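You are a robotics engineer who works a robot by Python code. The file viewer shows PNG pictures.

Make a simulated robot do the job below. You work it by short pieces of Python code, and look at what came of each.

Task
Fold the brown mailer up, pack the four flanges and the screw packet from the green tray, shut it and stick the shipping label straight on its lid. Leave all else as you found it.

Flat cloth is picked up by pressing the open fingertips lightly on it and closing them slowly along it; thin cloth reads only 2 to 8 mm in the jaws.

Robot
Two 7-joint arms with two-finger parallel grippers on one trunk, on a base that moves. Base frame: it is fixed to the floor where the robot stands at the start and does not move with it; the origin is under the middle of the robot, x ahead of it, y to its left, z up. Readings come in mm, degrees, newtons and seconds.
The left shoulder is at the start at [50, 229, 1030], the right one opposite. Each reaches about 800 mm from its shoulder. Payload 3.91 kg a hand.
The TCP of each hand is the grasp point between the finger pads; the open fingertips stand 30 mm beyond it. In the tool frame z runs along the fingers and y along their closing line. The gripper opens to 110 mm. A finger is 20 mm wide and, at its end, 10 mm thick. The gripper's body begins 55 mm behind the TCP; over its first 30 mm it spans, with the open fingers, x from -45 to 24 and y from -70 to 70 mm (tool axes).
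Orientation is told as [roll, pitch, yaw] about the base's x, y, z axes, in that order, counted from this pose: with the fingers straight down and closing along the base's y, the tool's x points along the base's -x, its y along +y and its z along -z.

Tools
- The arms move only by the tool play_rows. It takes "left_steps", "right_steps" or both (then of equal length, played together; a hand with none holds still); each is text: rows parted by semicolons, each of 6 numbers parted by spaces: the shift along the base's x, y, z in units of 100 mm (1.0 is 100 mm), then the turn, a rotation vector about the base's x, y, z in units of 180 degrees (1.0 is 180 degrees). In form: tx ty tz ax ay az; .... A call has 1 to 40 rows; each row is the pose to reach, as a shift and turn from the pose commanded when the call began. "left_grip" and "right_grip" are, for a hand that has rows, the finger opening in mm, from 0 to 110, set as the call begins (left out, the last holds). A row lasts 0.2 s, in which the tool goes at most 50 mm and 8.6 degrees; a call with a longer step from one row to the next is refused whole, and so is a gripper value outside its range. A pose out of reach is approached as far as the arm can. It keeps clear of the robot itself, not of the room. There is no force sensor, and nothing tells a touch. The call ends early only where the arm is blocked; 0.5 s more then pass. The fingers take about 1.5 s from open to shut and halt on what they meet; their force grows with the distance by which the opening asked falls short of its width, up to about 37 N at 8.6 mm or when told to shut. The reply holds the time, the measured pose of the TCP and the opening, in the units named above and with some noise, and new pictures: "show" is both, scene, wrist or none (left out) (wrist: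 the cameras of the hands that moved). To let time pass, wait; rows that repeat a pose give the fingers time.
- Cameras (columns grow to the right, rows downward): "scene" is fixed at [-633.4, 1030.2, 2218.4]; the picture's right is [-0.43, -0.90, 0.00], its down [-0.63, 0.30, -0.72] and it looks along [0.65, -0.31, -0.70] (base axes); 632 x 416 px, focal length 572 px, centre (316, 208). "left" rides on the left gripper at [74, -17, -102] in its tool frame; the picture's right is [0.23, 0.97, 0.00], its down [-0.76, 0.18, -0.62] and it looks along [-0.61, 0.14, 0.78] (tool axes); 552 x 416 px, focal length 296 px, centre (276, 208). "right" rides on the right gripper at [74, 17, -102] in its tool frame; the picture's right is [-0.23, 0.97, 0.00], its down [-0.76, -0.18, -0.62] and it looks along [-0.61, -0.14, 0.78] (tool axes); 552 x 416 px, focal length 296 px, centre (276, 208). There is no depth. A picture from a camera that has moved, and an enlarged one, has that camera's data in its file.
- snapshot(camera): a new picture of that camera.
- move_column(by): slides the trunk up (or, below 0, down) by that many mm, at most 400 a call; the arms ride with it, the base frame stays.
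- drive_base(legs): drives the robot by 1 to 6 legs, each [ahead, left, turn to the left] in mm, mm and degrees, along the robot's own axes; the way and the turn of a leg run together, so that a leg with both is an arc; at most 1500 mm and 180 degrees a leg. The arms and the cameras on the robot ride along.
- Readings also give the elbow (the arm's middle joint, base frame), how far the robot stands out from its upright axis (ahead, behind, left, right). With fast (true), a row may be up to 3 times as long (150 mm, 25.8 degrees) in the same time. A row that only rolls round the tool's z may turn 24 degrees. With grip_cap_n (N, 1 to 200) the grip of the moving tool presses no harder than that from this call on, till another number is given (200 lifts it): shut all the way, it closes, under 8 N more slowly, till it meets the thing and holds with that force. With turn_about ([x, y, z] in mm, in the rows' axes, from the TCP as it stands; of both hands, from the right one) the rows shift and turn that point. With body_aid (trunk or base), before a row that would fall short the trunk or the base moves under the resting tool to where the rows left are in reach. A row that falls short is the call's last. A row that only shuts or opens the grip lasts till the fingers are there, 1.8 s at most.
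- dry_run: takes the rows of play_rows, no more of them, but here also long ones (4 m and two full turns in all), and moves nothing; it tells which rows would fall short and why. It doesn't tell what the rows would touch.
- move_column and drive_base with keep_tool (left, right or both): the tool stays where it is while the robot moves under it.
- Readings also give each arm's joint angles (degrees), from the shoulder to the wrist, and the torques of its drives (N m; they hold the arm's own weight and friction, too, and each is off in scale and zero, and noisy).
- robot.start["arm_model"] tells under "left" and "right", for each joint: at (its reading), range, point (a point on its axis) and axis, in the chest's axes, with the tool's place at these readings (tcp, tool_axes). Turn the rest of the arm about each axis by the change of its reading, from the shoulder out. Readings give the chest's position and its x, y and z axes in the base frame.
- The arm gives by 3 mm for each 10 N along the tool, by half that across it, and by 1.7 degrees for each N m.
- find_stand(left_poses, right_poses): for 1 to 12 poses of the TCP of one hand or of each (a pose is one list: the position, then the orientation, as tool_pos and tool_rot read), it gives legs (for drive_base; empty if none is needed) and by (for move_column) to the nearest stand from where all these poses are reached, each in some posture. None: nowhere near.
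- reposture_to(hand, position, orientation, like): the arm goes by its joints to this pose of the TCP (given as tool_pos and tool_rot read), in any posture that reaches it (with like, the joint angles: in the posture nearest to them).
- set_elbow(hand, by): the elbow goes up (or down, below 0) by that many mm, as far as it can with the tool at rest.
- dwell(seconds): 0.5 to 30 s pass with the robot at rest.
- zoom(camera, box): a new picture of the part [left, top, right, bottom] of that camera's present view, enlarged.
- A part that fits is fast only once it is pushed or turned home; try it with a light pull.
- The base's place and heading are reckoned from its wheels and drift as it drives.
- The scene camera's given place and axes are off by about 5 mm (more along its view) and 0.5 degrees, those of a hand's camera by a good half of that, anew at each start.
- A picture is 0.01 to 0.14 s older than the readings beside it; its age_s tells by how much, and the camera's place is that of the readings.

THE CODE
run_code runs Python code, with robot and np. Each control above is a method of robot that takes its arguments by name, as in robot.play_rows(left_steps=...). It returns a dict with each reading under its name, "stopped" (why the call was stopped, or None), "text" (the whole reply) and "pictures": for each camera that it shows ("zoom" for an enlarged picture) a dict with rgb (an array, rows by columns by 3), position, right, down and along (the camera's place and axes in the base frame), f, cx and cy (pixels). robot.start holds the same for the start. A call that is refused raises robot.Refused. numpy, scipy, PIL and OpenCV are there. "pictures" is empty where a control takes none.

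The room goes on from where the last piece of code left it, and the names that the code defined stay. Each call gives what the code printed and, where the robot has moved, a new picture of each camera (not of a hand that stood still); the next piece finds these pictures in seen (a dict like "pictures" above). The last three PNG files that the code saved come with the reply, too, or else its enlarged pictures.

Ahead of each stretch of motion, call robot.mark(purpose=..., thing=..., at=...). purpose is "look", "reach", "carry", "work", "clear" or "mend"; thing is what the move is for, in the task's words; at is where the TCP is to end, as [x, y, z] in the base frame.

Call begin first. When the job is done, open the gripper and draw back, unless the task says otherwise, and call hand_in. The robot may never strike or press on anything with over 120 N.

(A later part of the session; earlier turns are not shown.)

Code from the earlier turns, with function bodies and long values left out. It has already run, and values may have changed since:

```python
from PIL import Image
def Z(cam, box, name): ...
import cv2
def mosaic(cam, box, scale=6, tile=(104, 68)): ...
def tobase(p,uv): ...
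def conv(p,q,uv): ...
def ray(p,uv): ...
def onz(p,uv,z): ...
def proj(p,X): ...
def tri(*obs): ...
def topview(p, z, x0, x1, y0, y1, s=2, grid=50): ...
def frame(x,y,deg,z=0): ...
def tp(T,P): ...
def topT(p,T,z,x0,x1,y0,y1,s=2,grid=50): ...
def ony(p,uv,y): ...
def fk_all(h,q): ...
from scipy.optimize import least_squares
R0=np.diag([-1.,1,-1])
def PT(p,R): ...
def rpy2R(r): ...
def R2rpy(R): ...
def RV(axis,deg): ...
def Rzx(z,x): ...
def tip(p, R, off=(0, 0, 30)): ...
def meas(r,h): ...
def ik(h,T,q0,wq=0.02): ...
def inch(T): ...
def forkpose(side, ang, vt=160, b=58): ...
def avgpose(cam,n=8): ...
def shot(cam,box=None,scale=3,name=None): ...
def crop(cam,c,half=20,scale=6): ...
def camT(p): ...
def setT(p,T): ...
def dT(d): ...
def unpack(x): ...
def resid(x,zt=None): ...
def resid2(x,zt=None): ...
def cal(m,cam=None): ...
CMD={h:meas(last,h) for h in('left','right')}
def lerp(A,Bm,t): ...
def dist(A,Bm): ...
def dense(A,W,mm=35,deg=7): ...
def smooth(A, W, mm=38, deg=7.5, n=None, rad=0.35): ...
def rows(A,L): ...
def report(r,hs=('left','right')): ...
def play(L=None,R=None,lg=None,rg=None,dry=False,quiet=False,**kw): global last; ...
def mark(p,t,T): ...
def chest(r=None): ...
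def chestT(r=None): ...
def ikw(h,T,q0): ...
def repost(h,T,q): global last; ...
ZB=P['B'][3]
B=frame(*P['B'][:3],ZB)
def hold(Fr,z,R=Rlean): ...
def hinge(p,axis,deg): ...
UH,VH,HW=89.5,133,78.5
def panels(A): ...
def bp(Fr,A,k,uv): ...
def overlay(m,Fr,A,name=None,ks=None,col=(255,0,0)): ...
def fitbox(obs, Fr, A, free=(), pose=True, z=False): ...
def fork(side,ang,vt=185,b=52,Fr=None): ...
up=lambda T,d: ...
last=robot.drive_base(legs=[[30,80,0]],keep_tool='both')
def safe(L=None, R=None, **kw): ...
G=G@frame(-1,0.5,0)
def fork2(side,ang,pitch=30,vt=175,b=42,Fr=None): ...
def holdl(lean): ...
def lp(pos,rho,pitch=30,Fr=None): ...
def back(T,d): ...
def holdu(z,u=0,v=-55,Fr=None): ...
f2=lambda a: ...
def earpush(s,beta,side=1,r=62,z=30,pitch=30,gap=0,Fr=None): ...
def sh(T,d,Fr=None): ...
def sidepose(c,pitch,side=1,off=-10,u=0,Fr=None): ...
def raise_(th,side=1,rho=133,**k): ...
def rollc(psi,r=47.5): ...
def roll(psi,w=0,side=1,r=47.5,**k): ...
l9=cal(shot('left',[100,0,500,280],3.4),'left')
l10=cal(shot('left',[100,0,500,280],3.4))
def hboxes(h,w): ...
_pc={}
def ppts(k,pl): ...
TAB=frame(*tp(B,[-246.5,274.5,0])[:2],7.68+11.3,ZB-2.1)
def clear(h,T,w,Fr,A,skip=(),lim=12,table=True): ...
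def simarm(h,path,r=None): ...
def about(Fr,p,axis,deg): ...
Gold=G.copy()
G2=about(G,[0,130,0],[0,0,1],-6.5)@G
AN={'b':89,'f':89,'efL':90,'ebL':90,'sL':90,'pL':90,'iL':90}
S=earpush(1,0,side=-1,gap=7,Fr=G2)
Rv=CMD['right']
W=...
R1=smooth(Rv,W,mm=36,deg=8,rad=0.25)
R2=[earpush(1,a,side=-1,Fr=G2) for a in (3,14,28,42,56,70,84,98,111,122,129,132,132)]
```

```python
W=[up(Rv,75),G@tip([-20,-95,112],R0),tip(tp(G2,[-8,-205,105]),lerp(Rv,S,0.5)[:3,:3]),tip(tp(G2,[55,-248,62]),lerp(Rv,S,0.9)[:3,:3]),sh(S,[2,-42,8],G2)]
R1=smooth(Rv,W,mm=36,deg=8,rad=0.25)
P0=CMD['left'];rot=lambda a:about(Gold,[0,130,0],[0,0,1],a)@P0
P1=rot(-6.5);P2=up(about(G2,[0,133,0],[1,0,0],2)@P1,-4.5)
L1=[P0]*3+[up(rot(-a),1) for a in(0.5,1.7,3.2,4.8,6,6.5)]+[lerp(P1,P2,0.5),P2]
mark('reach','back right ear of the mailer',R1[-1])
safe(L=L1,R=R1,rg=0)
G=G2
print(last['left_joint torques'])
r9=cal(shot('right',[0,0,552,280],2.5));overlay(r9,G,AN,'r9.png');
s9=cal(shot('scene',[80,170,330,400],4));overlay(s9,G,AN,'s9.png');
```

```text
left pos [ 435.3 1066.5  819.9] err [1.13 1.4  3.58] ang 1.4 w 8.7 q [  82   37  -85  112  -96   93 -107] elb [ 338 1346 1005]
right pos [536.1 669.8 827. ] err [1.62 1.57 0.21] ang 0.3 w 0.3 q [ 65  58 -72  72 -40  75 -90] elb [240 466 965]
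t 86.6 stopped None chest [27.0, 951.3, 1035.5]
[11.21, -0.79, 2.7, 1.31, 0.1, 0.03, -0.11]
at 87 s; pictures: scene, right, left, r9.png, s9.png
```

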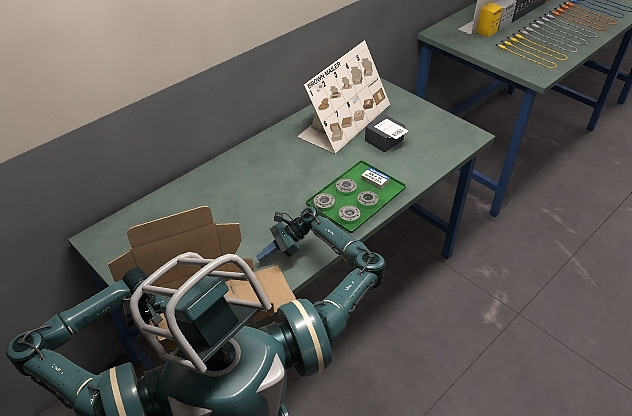

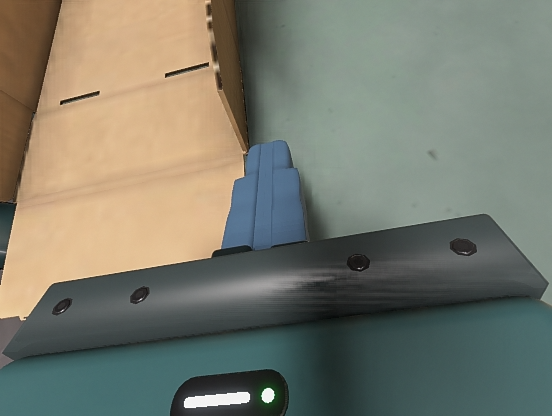

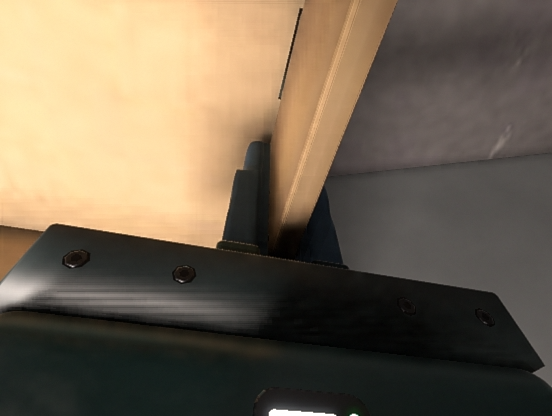

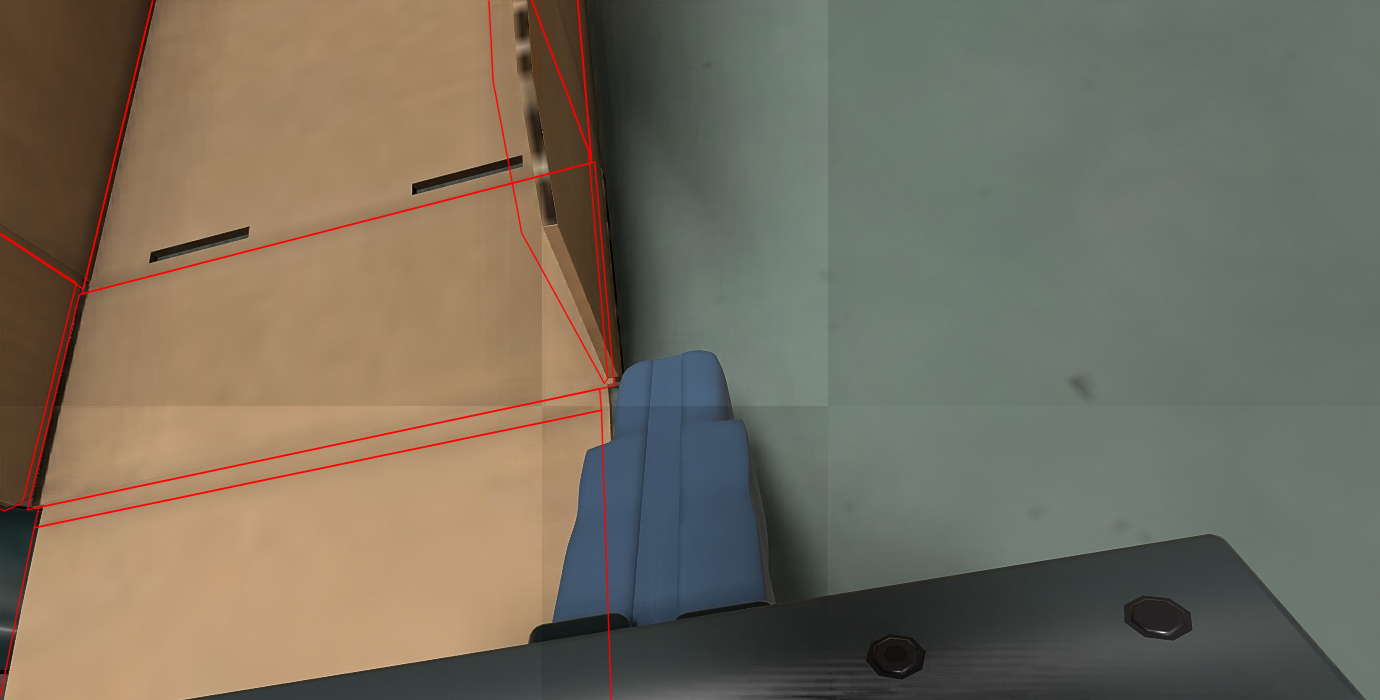

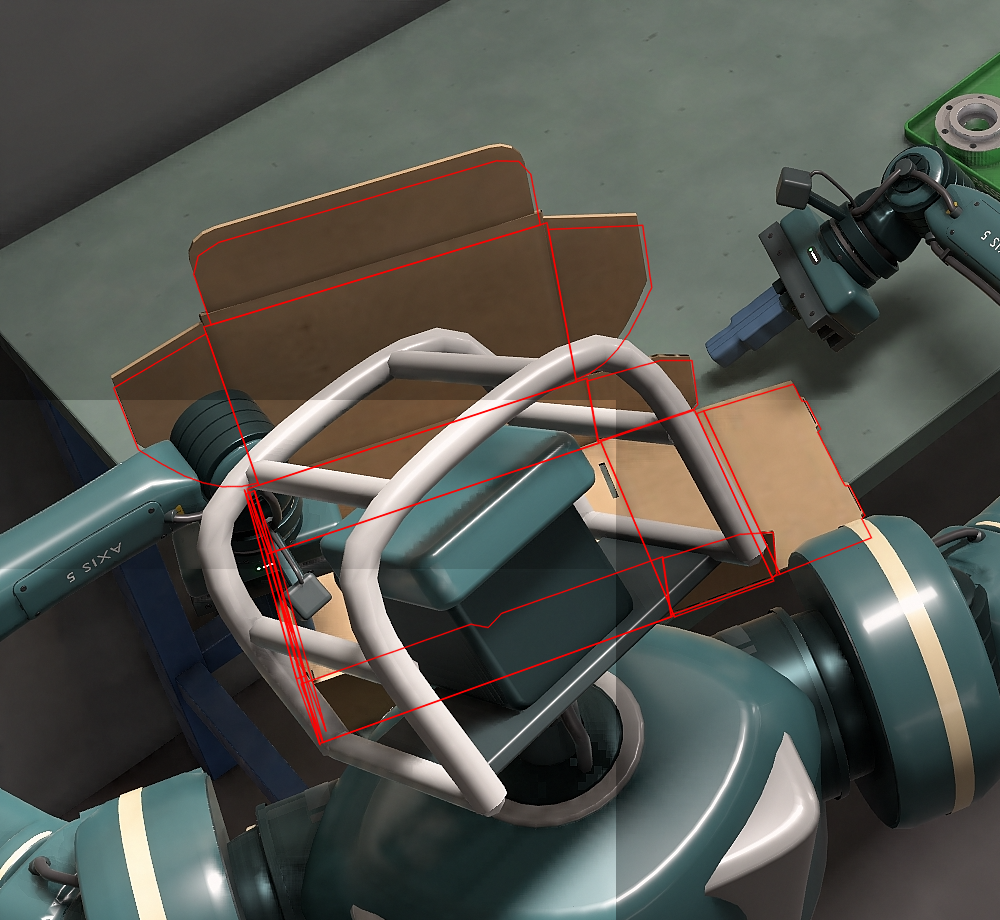

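```python
ob=[(r9,'base',(-65.3,-126.7),(151,258)),(r9,'base',(-29,-126.7),(248,232)),(r9,'base',(29,-126.7),(413,189)),(r9,'base',(65.3,-126.7),(522,161))]
def fitxy(ob,Fr):
    # turn about the held left wall plus a shift along v
    def mk(x): return about(Fr,[0,130,0],[0,0,1],x[0])@Fr@frame(0,x[1],0)
    s=least_squares(lambda x:np.concatenate([proj(m,bp(mk(x),{},k,uv))-px for m,k,uv,px in ob]),[0,0]);print(s.x,s.fun.round(0));return mk(s.x)
G=fitxy(ob,G)
AN.update(b=86,f=86)
E=lambda s,a,**k:earpush(s,a,side=-1,**k)
bs=(3,14,28,42,56,70,84,98,111,122,130,133,133)
Ra=[E(1,0,gap=10,r=84),E(1,0,gap=8)]+[E(1,a) for a in bs]+[E(1,a) for a in (124,108,92)]
S=E(-1,0,gap=9)
Rb=smooth(Ra[-1],[sh(E(1,88),[-25,-35,8]),sh(S,[45,-42,10]),sh(S,[-2,-40,6]),S],mm=32,rad=0.25)
Rc=[E(-1,a) for a in bs]+[E(-1,a) for a in (124,108,92)]+[sh(E(-1,88),[8,-25,5]),sh(E(-1,88),[14,-55,10]),sh(E(-1,88),[10,-78,14])]
for T in Rb: print(tp(np.linalg.inv(G),tp(T,[0,0,30])).round(0),clear('right',T,0,G,dict(AN,ebR=88)))
print(len(Ra+Rb),len(Rc))
mark('work','back right ear of the mailer',Ra[-4])
safe(R=Ra+Rb)
mark('work','front right ear of the mailer',Rc[-7])
safe(R=Rc)
AN.update(ebR=88,efR=88)
r9=cal(shot('right',[0,0,552,280],2.5));overlay(r9,G,AN,'r9.png');
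```

```text
[0.35 1.76] [ 2.  0.  1.  1. -1.  0. -2. -1.]
[  20. -148.   24.] [(10, 'ebR', 'tip+'), (10, 'ebR', 'tip-')]
[   3. -175.   29.] []
[ -20. -197.   30.] []
[ -43. -219.   31.] []
[ -69. -238.   31.] []
[-100. -238.   28.] []
[-111. -213.   24.] [(9, 'efR', 'tip+')]
[-111. -198.   21.] [(4, 'efR', 'shank+'), (8, 'efR', 'tip+')]
26 19
left pos [ 435.2 1066.4  819.9] err [1.03 1.3  3.58] ang 1.4 w 8.7 q [  82   37  -85  112  -96   93 -107] elb [ 338 1346 1005]
right pos [317.2 717.4 818.4] err [ 0.45  0.43 -0.39] ang 0.4 w 0.3 q [ 48  93 -75 125 -35  48 -95] elb [  79  412 1037]
t 92.6 stopped None chest [27.0, 951.3, 1035.4]
left pos [ 435.2 1066.3  819.9] err [1.03 1.2  3.58] ang 1.4 w 8.7 q [  82   37  -86  112  -96   93 -107] elb [ 339 1350 1001]
right pos [408.6 695.7 833.5] err [ 1.36 -0.32  0.71] ang 0.3 w 0.3 q [ 53  80 -69 107 -38  60 -88] elb [136 419 999]
t 97.0 stopped None chest [25.7, 949.3, 1036.6]
at 97 s; pictures: scene, right, r9.png
```

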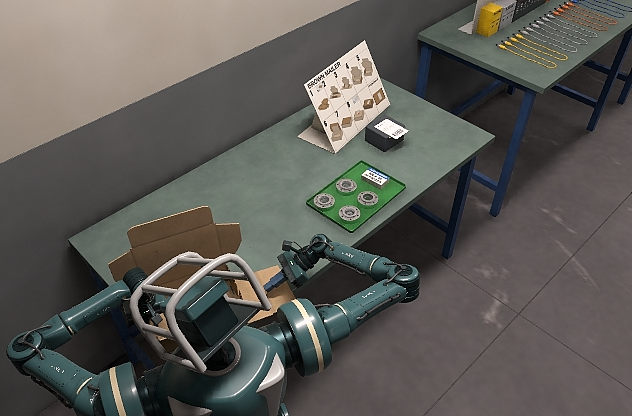

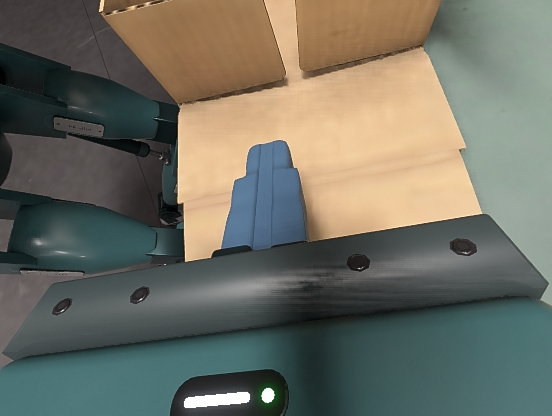

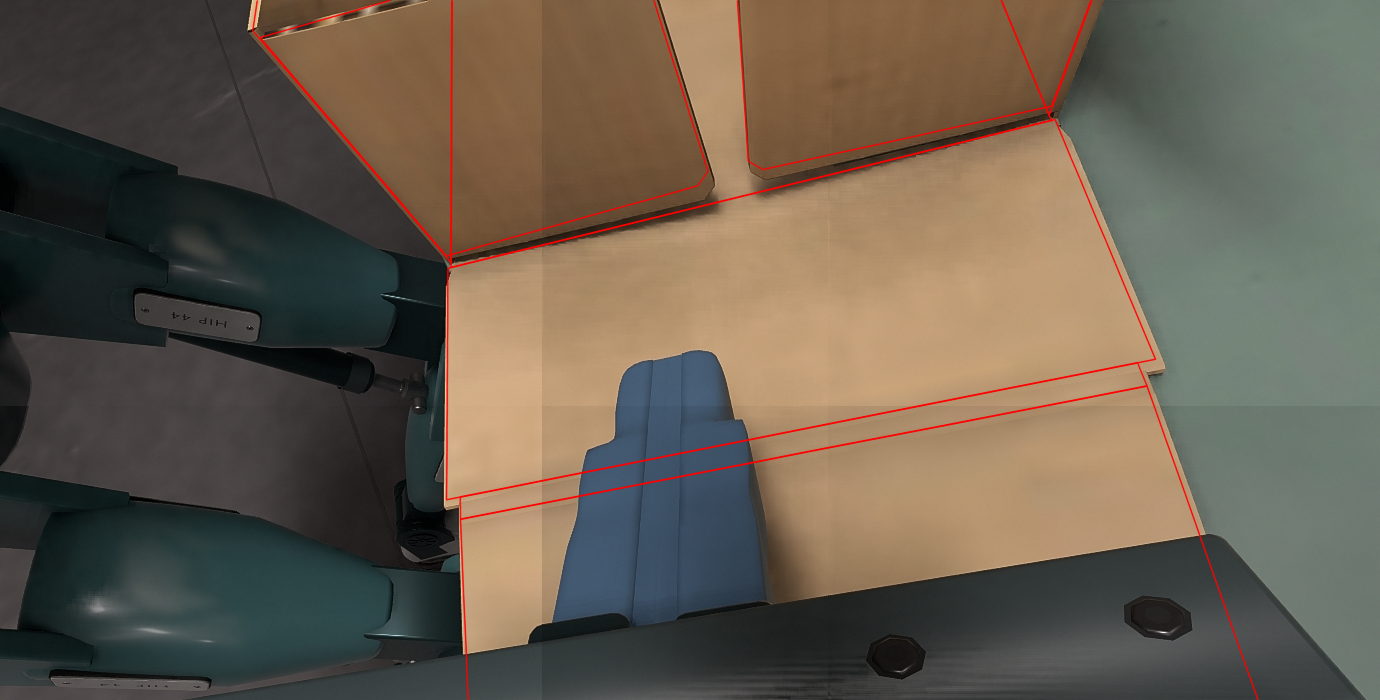

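```python
G=G@frame(0.3,-1.0,0)
UR=-68
def uu(th): return UR*(1-np.clip((th-18)/60,0,1))
rs=lambda th:raise_(th,side=-1,u=uu(th))
mid=lerp(CMD['right'],rs(-10),0.75)
W=[tip(tp(G,[-66,-318,38]),mid[:3,:3]),sidepose((318,-18),22,side=-1,u=UR),rs(-11)]
R1=smooth(CMD['right'],W,mm=30,deg=8,rad=0.25)
ths=(-5,3,12,22,32,42,52,62,72,81,90)
R2=[rs(a) for a in ths]+[roll(a,side=-1) for a in (14,28,40,50)]
for T in R1: print(tp(np.linalg.inv(G),tp(T,[0,0,30])).round(0),clear('right',T,0,G,AN))
for a,T in zip(ths,R2): print(a,clear('right',T,0,G,dict(AN,sR=max(0,a)),skip=[('iR','tip'),('iR','shank')]))
for q,e,el in simarm('right',R1+R2)[::3]: print(q.round(0),round(e,1),tp(np.linalg.inv(TAB),el).round(0))
play(R=R1+R2+[roll(90,64,side=-1),roll(125,50,side=-1),sidepose((130,8),90,side=-1,off=0)],dry=True);
```

```text
[ -23. -222.   35.] []
[ -28. -234.   36.] []
[ -33. -246.   36.] []
[ -38. -258.   36.] []
[ -44. -270.   37.] []
[ -49. -282.   37.] []
[ -55. -294.   37.] []
[ -60. -306.   38.] []
[ -66. -317.   36.] []
[ -67. -319.   15.] []
[ -67. -321.   -8.] []
[ -68. -311.  -29.] []
[ -68. -282.  -34.] [(12, 'iR', 'shank+')]
[ -68. -267.  -37.] [(8, 'iR', 'shank+'), (9, 'table', 'bump')]
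-5 [(11, 'table', 'bump')]
3 []
12 []
22 []
32 []
42 []
52 []
62 []
72 []
81 []
90 []
[ 52.  81. -68. 107. -37.  60. -93.] 0.0 [-325. -524.  220.]
[  48.   86.  -68.  105.  -30.   63. -126.] 0.0 [-351. -520.  237.]
[  46.   91.  -69.  102.  -24.   68. -158.] 0.0 [-368. -516.  251.]
[ 132.  105. -145.  105.  -38.   76. -170.] 40.0 [-419. -491.  199.]
[ 166.  145. -145.  104.  -71.  109. -170.] 70.4 [-385. -380.   13.]
[ 167.  145. -145.  109.  -71.  109. -164.] 61.6 [-379. -382.   12.]
[ 137.   87. -145.  117.  -50.   64. -164.] 0.0 [-355. -520.  265.]
[ 142.   60. -140.  118.  -54.   63. -139.] 0.0 [-258. -503.  379.]
[ 141.   31. -134.  112.  -52.   67. -124.] 0.0 [-156. -418.  460.]
[ 138.   25. -132.  110.  -52.   64. -120.] 0.0 [-131. -398.  462.]
right hand would fall short: row 12 (row 12: joint 6, 7 at its end (1 is at the shoulder); short by 3.0 mm and 1.0 degrees; another posture of the arm reaches the last pose; with body_aid the robot looks for a place from which the rows are in reach)
at 97 s; pictures: scene
```

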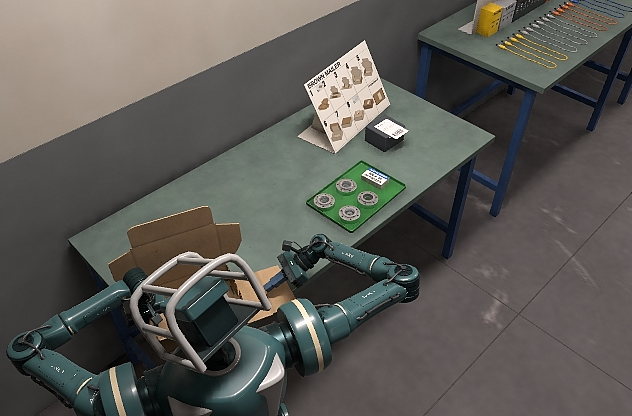

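```python
def rs2(c,pitch,u,ro,yw):
    p=np.radians(pitch);z=np.array([0,np.cos(p),-np.sin(p)]);upv=np.array([0,np.sin(p),np.cos(p)])
    x=upv*np.cos(np.radians(ro))+np.array([-1,0,0])*np.sin(np.radians(ro))
    R=RV([0,0,1],-yw)@Rzx(z,x);k=10*(abs(np.cos(np.radians(ro)))+abs(np.sin(np.radians(ro))))
    return G@tip(np.array([u,-c[0],c[1]])-k*upv,R)
def rs(th,ro0=40,yw0=10):
    t=np.radians(th);s=np.clip(th/81,0,1)
    return rs2((VH+133*np.cos(t)+np.sin(t),-1+133*np.sin(t)-np.cos(t)),np.clip(24+th*66/90,24,90),uu(th),ro0+(90-ro0)*s,yw0*(1-s))
ths=(-5,2,9,16,23,30,37,44,51,58,65,72,79,85,90)
mid=lerp(CMD['right'],rs(-10),0.75)
W=[tip(tp(G,[-66,-318,38]),mid[:3,:3]),rs2((320,-18),24,UR-10,40,10),rs(-11)]
R1=smooth(CMD['right'],W,mm=30,deg=8,rad=0.25)
R2=[rs(a) for a in ths]+[roll(a,side=-1) for a in (14,28,40,50)]
print(max(dist(a,b)[1] for a,b in zip(R1+R2,(R1+R2)[1:])))
for T in R1: print(tp(np.linalg.inv(G),tp(T,[0,0,30])).round(0),clear('right',T,0,G,AN))
for a,T in zip(ths,R2): print(a,clear('right',T,0,G,dict(AN,sR=max(0,a)),skip=[('iR','tip'),('iR','shank')]),end=';')
for q,e,el in simarm('right',R1+R2)[::3]: print(q.round(0),round(e,1),tp(np.linalg.inv(TAB),el).round(0))
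play(R=R1+R2+[roll(90,64,side=-1),roll(125,50,side=-1),sidepose((130,8),90,side=-1,off=0)],dry=True);
```

```text
7.286869146614762
[ -26. -229.   36.] []
[ -38. -255.   36.] []
[ -49. -282.   37.] []
[ -61. -308.   38.] []
[ -70. -320.   17.] []
[ -75. -324.  -12.] []
[ -76. -312.  -33.] []
[ -71. -283.  -38.] []
[ -68. -269.  -40.] [(10, 'iR', 'shank+')]
-5 [];2 [];9 [];16 [];23 [];30 [];37 [];44 [];51 [];58 [];65 [];72 [];79 [];85 [];90 [];[ 52.  82. -68. 107. -36.  60. -94.] 0.0 [-333. -523.  225.]
[  48.   96.  -74.  105.  -21.   63. -134.] 0.0 [-388. -510.  268.]
[  43.   91.  -83.  100.  -14.   59. -163.] 0.0 [-374. -515.  250.]
[  44.   90.  -82.  106.  -16.   52. -158.] 0.0 [-369. -516.  245.]
[  49.   96.  -72.  116.  -36.   53. -142.] 0.0 [-388. -509.  269.]
[  59.   88.  -61.  121.  -59.   66. -122.] 0.0 [-356. -520.  251.]
[  72.   70.  -59.  120.  -74.   87. -112.] 0.0 [-262. -528.  229.]
[  84.   49.  -65.  114.  -82.  103. -113.] 0.0 [-152. -501.  242.]
[  88.   38.  -69.  111.  -84.  109. -106.] 0.0 [ -98. -471.  255.]
[  87.   34.  -71.  110.  -86.  107. -103.] 0.0 [ -80. -456.  249.]
every row is in reach
at 97 s; pictures: scene
```

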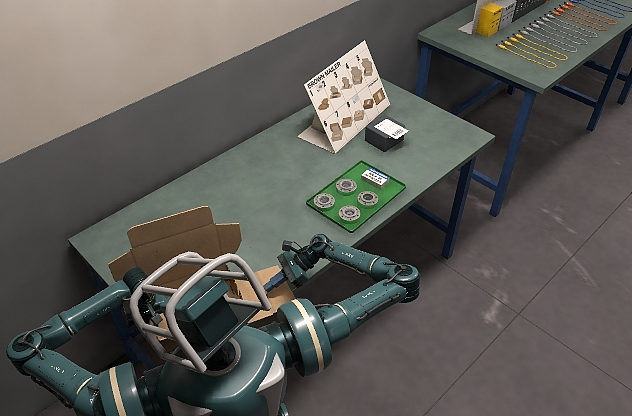

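```python
mark('reach','right side wall of the mailer',R1[-1])
safe(R=R1)
mark('work','right side wall of the mailer',R2[-1])
safe(R=R2)
AN.update(ebR=90,efR=90,sR=90,pR=25,iR=25)
r9=cal(shot('right',[0,0,552,280],2.5));overlay(r9,G,AN,'r9.png');
s9=cal(shot('scene',[80,170,330,400],4));overlay(s9,G,AN,'s9.png');
```

```text
left pos [ 435.1 1066.3  819.9] err [0.93 1.2  3.58] ang 1.4 w 8.7 q [  82   37  -85  112  -96   93 -107] elb [ 336 1349  999]
right pos [354.1 642.8 753.9] err [ 0.72  0.17 -0.52] ang 0.3 w 0.3 q [  40   89  -79  105  -16   52 -159] elb [  91  412 1015]
t 99.2 stopped None chest [26.2, 950.2, 1031.0]
left pos [ 435.1 1065.2  819.4] err [0.93 0.1  3.08] ang 1.9 w 8.8 q [  83   37  -85  112  -96   93 -106] elb [ 336 1349  999]
right pos [430.8 831.5 929.1] err [ 0.9  -1.23  1.46] ang 0.4 w 0.3 q [  96   36  -81  110  -81  100 -104] elb [ 337  554 1059]
t 103.3 stopped None chest [25.7, 949.8, 1029.4]
at 103 s; pictures: scene, right, r9.png, s9.png
```

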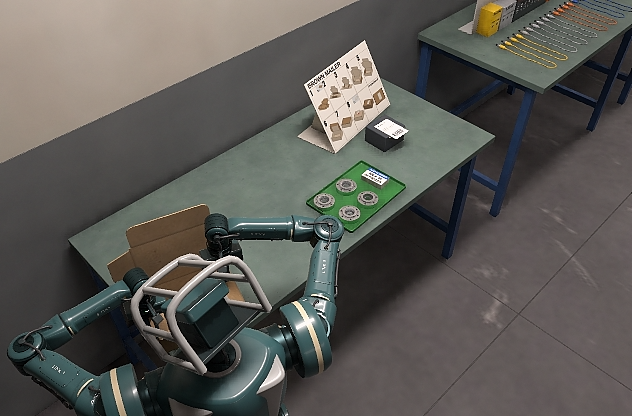

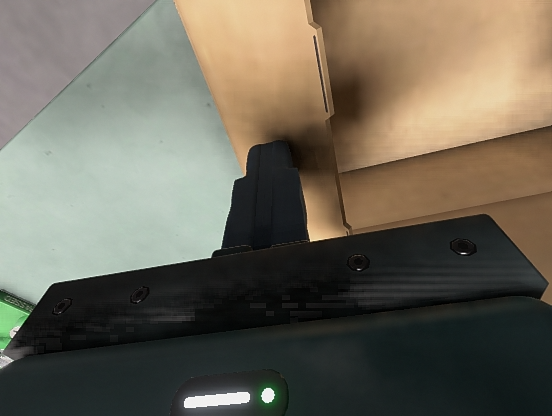

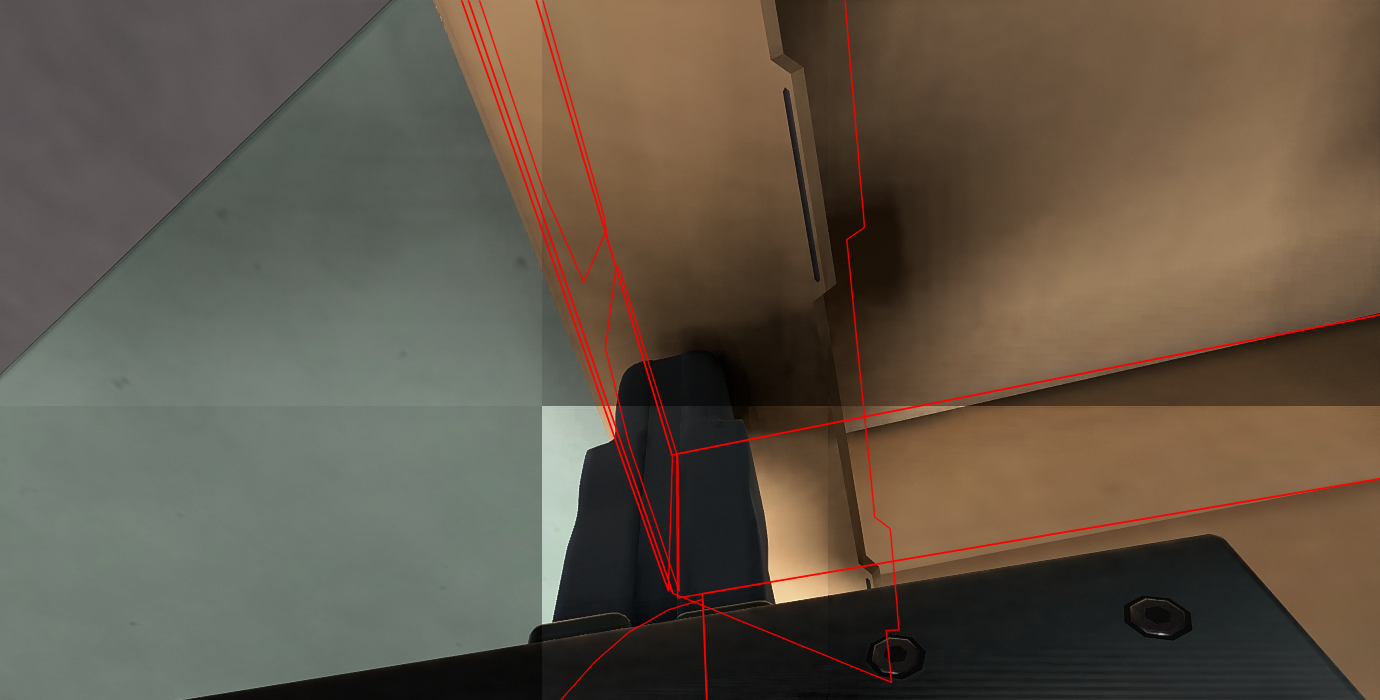

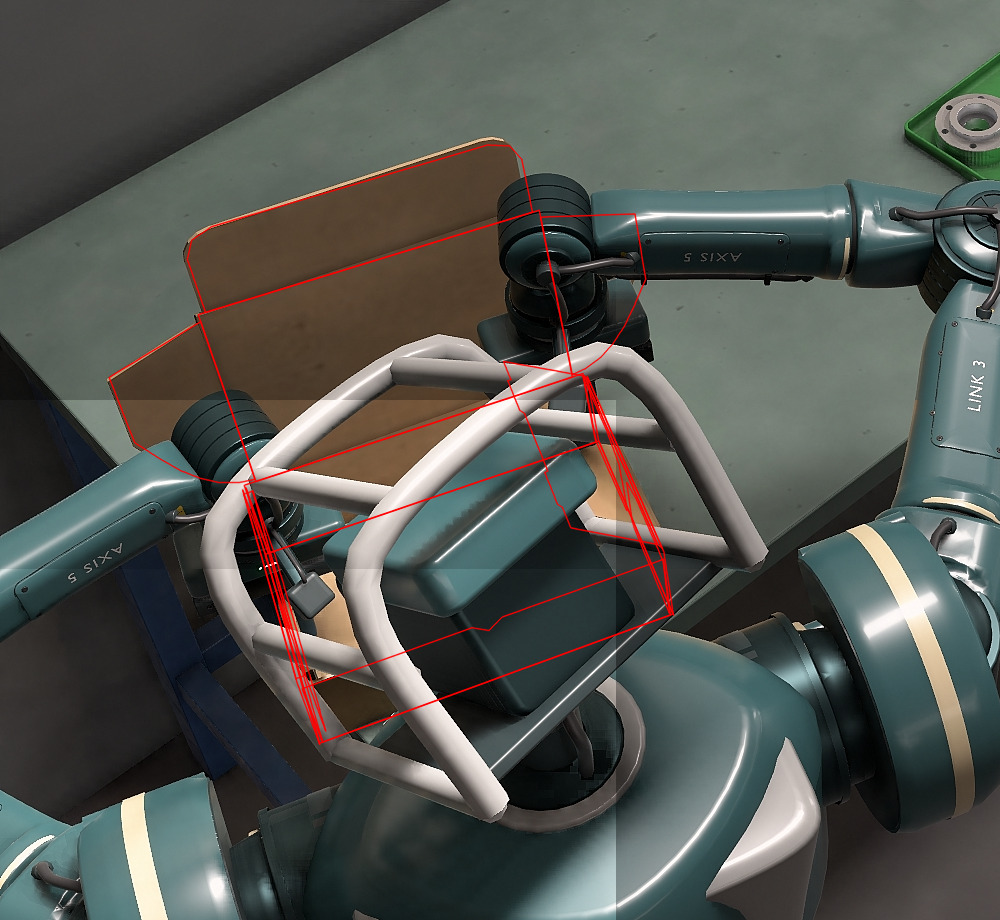

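```python
G=about(G,[0,130,0],[0,0,1],1.0)@G
R1=[roll(p,w,side=-1) for p,w in ((58,14),(66,29),(74,44),(83,58),(93,64),(104,64),(114,64),(122,64))]
mark('work','right side wall of the mailer',sidepose((130,8),90,side=-1,off=0))
safe(R=R1,rg=64)
AN.update(pR=61,iR=61)
r9=cal(shot('right',[0,0,552,280],2.5));overlay(r9,G,AN,'r9.png');
```

```text
left pos [ 435.1 1065.2  819.4] err [0.93 0.1  3.08] ang 1.8 w 8.8 q [  83   37  -85  112  -96   93 -106] elb [ 336 1349  999]
right pos [433.8 820.2 869.8] err [-0.16  1.51  0.53] ang 0.3 w 64.0 q [  90   39  -84  112  -88   95 -107] elb [ 325  544 1033]
t 105.2 stopped None chest [25.9, 949.9, 1029.4]
at 105 s; pictures: scene, right, r9.png
```

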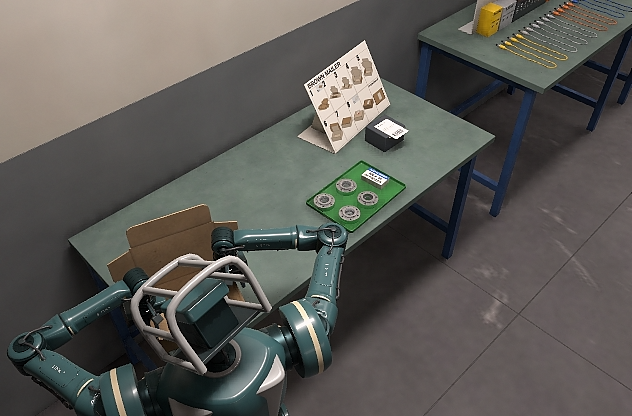

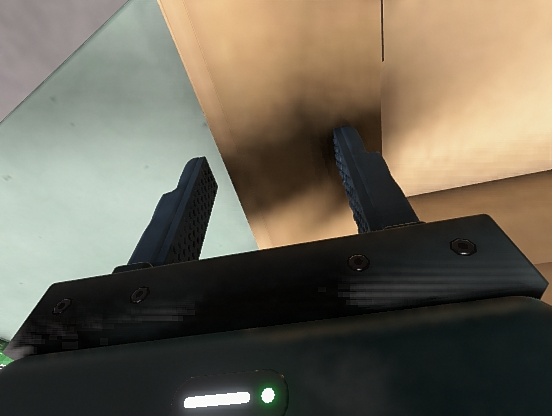

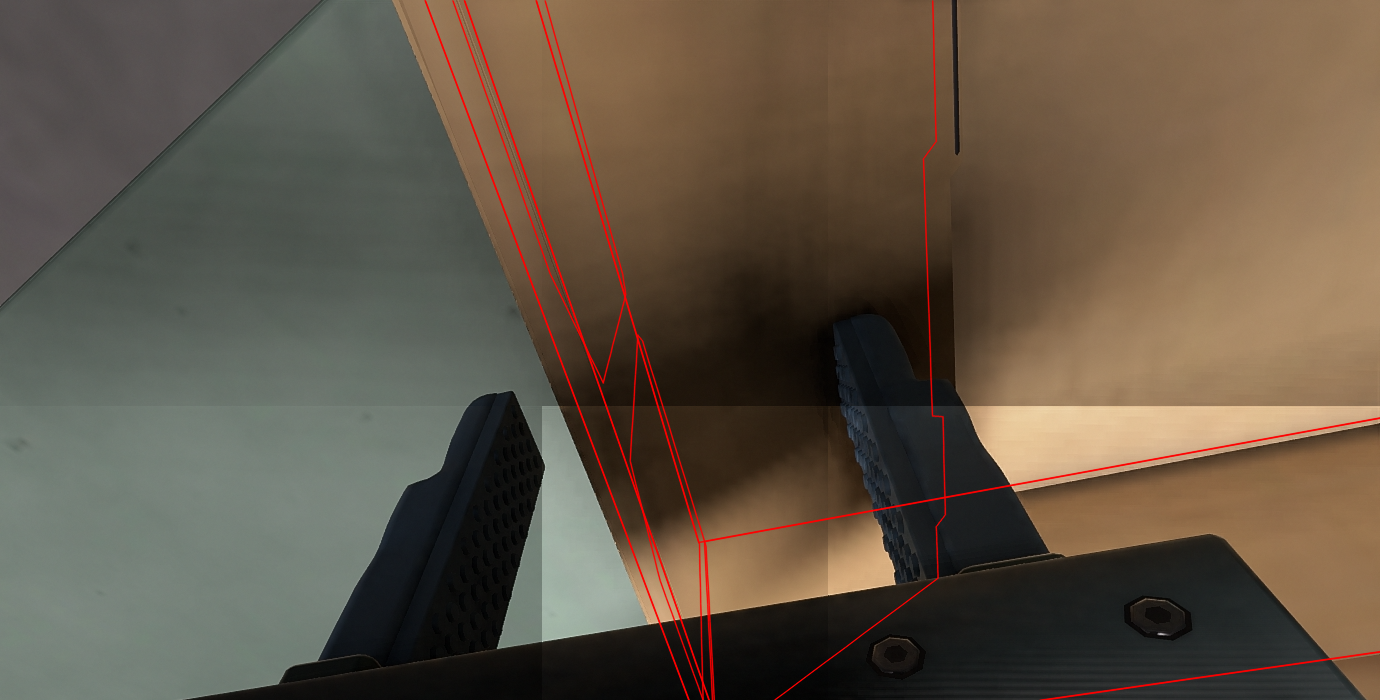

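```python
for psi,rr,wo in ((138,55,138.5),(156,65,138)):
    w=wo-rollc(psi,rr)[0]
    T=roll(psi,w,side=-1,r=rr);r=safe(R=[lerp(CMD['right'],T,0.5),T],rg=round(w,1),quiet=True)
    print(psi,round(w,1),r['right_width'],(meas(r,'right')[:3,3]-T[:3,3]))
T=sidepose((124.5,10),90,side=-1,off=0)
r=safe(R=[lerp(CMD['right'],T,0.6),T],rg=24,quiet=True);print(r['right_width'],(meas(r,'right')[:3,3]-T[:3,3]))
r=safe(R=[sidepose((128,8.5),90,side=-1,off=0)]+[sidepose((130,8.5),90,side=-1,off=0)]*2,rg=0)
AN.update(pR=90,iR=90,b=89,f=89)
r9=cal(shot('right',[50,0,500,280],3));overlay(r9,G,AN,'r9.png');
```

```text
138 49.1 48.6 [0.12 0.45 2.13]
156 38.7 37.1 [-0.36 -0.55  0.58]
27.6 [0.15 0.9  9.25]
left pos [ 435.1 1065.   819.4] err [ 0.93 -0.1   3.08] ang 1.7 w 8.8 q [  83   37  -85  112  -96   93 -106] elb [ 338 1346  997]
right pos [434.9 810.2 830.9] err [0.96 3.   9.95] ang 1.7 w 20.2 q [  85   42  -86  113  -93   90 -109] elb [ 316  528 1008]
t 108.6 stopped None chest [24.2, 951.1, 1030.9]
at 109 s; pictures: scene, right, r9.png
```

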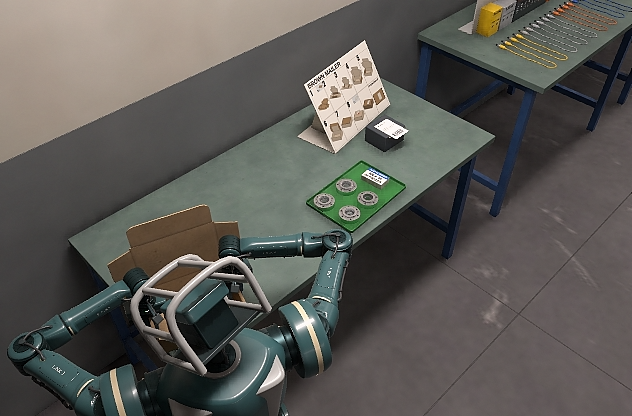

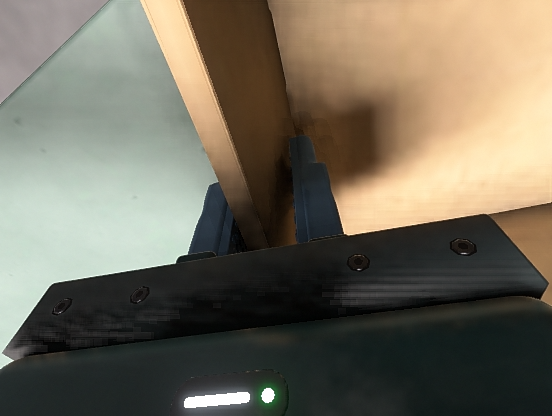

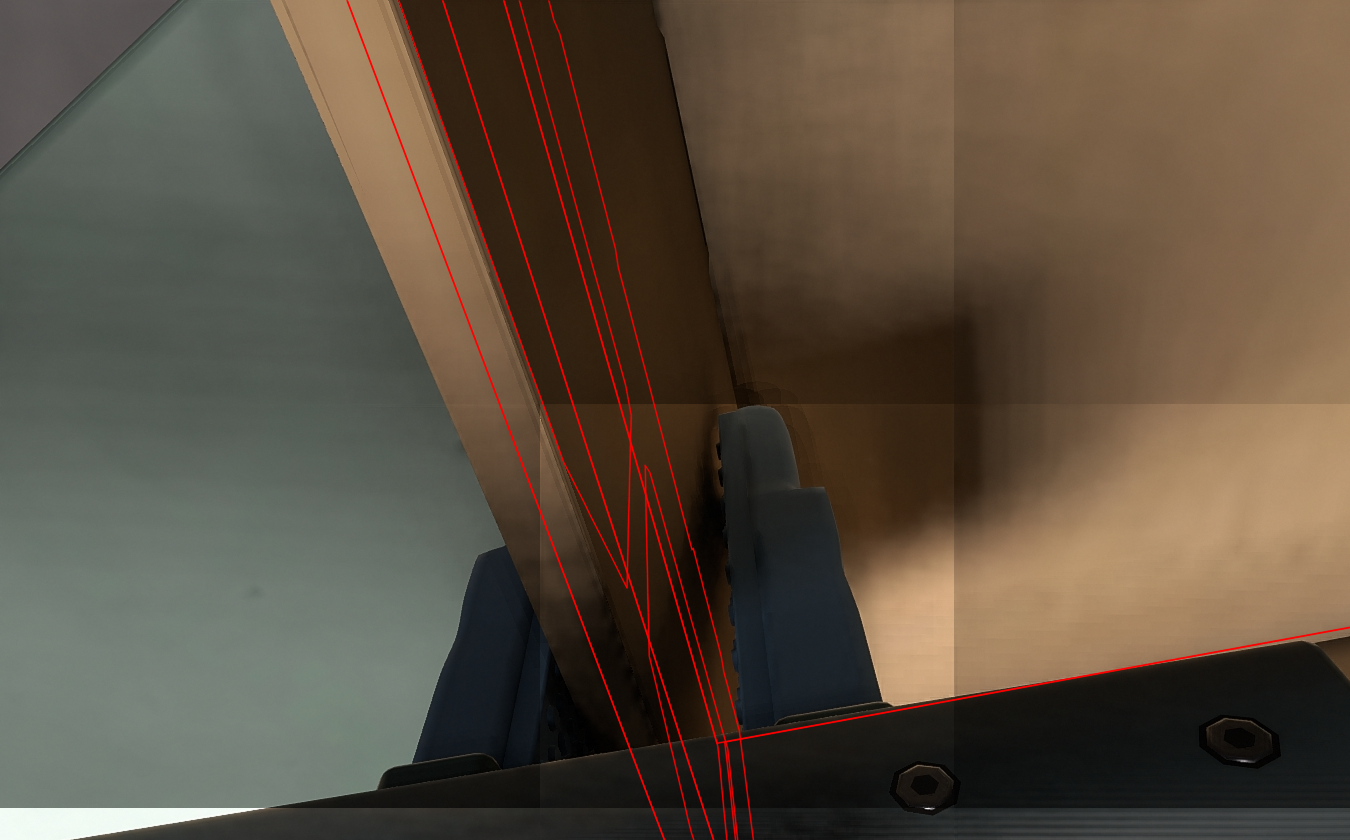

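```python
r=safe(R=[sidepose((130,15),90,side=-1,off=0),sidepose((130,20),90,side=-1,off=0),sidepose((130,20),90,side=-1,off=0)],rg=0)
r9=cal(shot('right',[50,0,500,280],3));overlay(r9,G,AN,'r9.png');
print(tp(np.linalg.inv(G),tp(meas(last,'right'),[0,0,30])))
```

```text
left pos [ 435.  1064.7  819.3] err [ 0.83 -0.4   2.98] ang 1.7 w 8.7 q [  83   37  -85  112  -96   93 -106] elb [ 339 1346  994]
right pos [434.7 806.1 832.6] err [ 0.76 -1.1   0.15] ang 0.4 w 8.6 q [  86   41  -86  113  -93   92 -109] elb [ 319  526 1013]
t 110.3 stopped None chest [25.6, 949.9, 1030.1]
[   0.82 -131.25   20.15]
at 110 s; pictures: scene, right, r9.png
```

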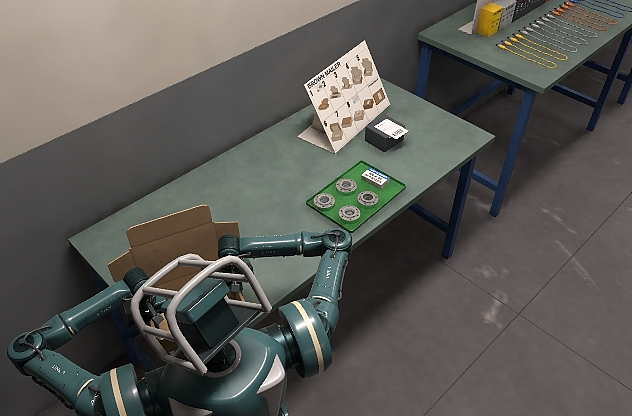

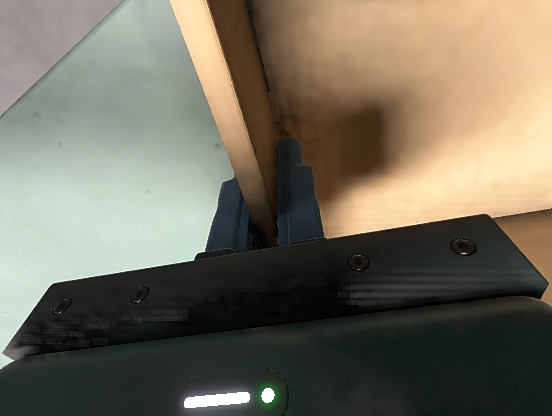

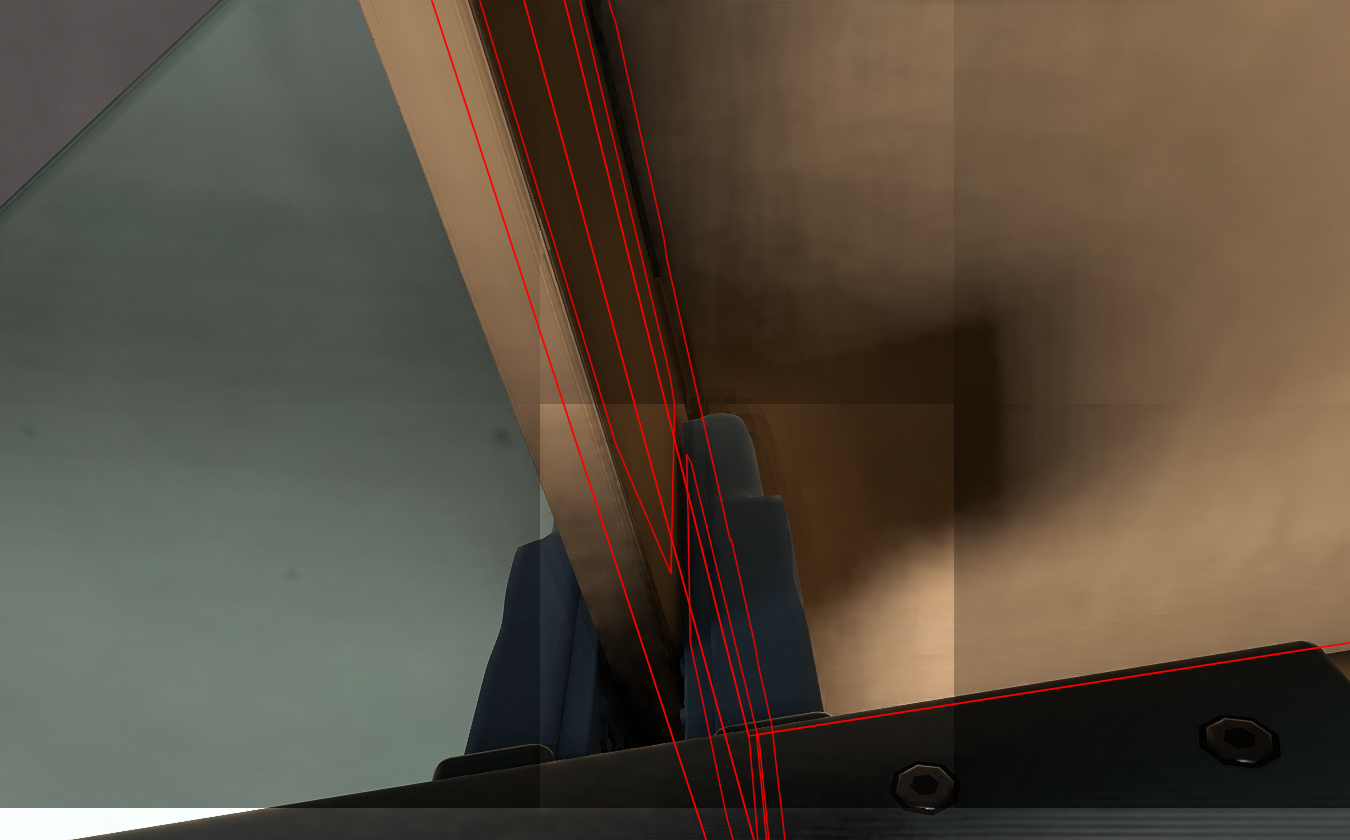

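```python
st=cal(shot('scene',[295,150,415,240],6,'st.png'))
sd_=cal(shot('scene',[355,110,420,160],6))
Image.fromarray(st['rgb']).resize((1440,1080),Image.LANCZOS).save('st.png')
Image.fromarray(sd_['rgb']).resize((1170,900),Image.LANCZOS).save('sd.png')
Image.fromarray(topT(st,TAB,30,0,400,-1100,-620,s=2.5)).save('sttop.png')
```

```text
at 110 s; pictures: st.png, sd.png, sttop.png
```

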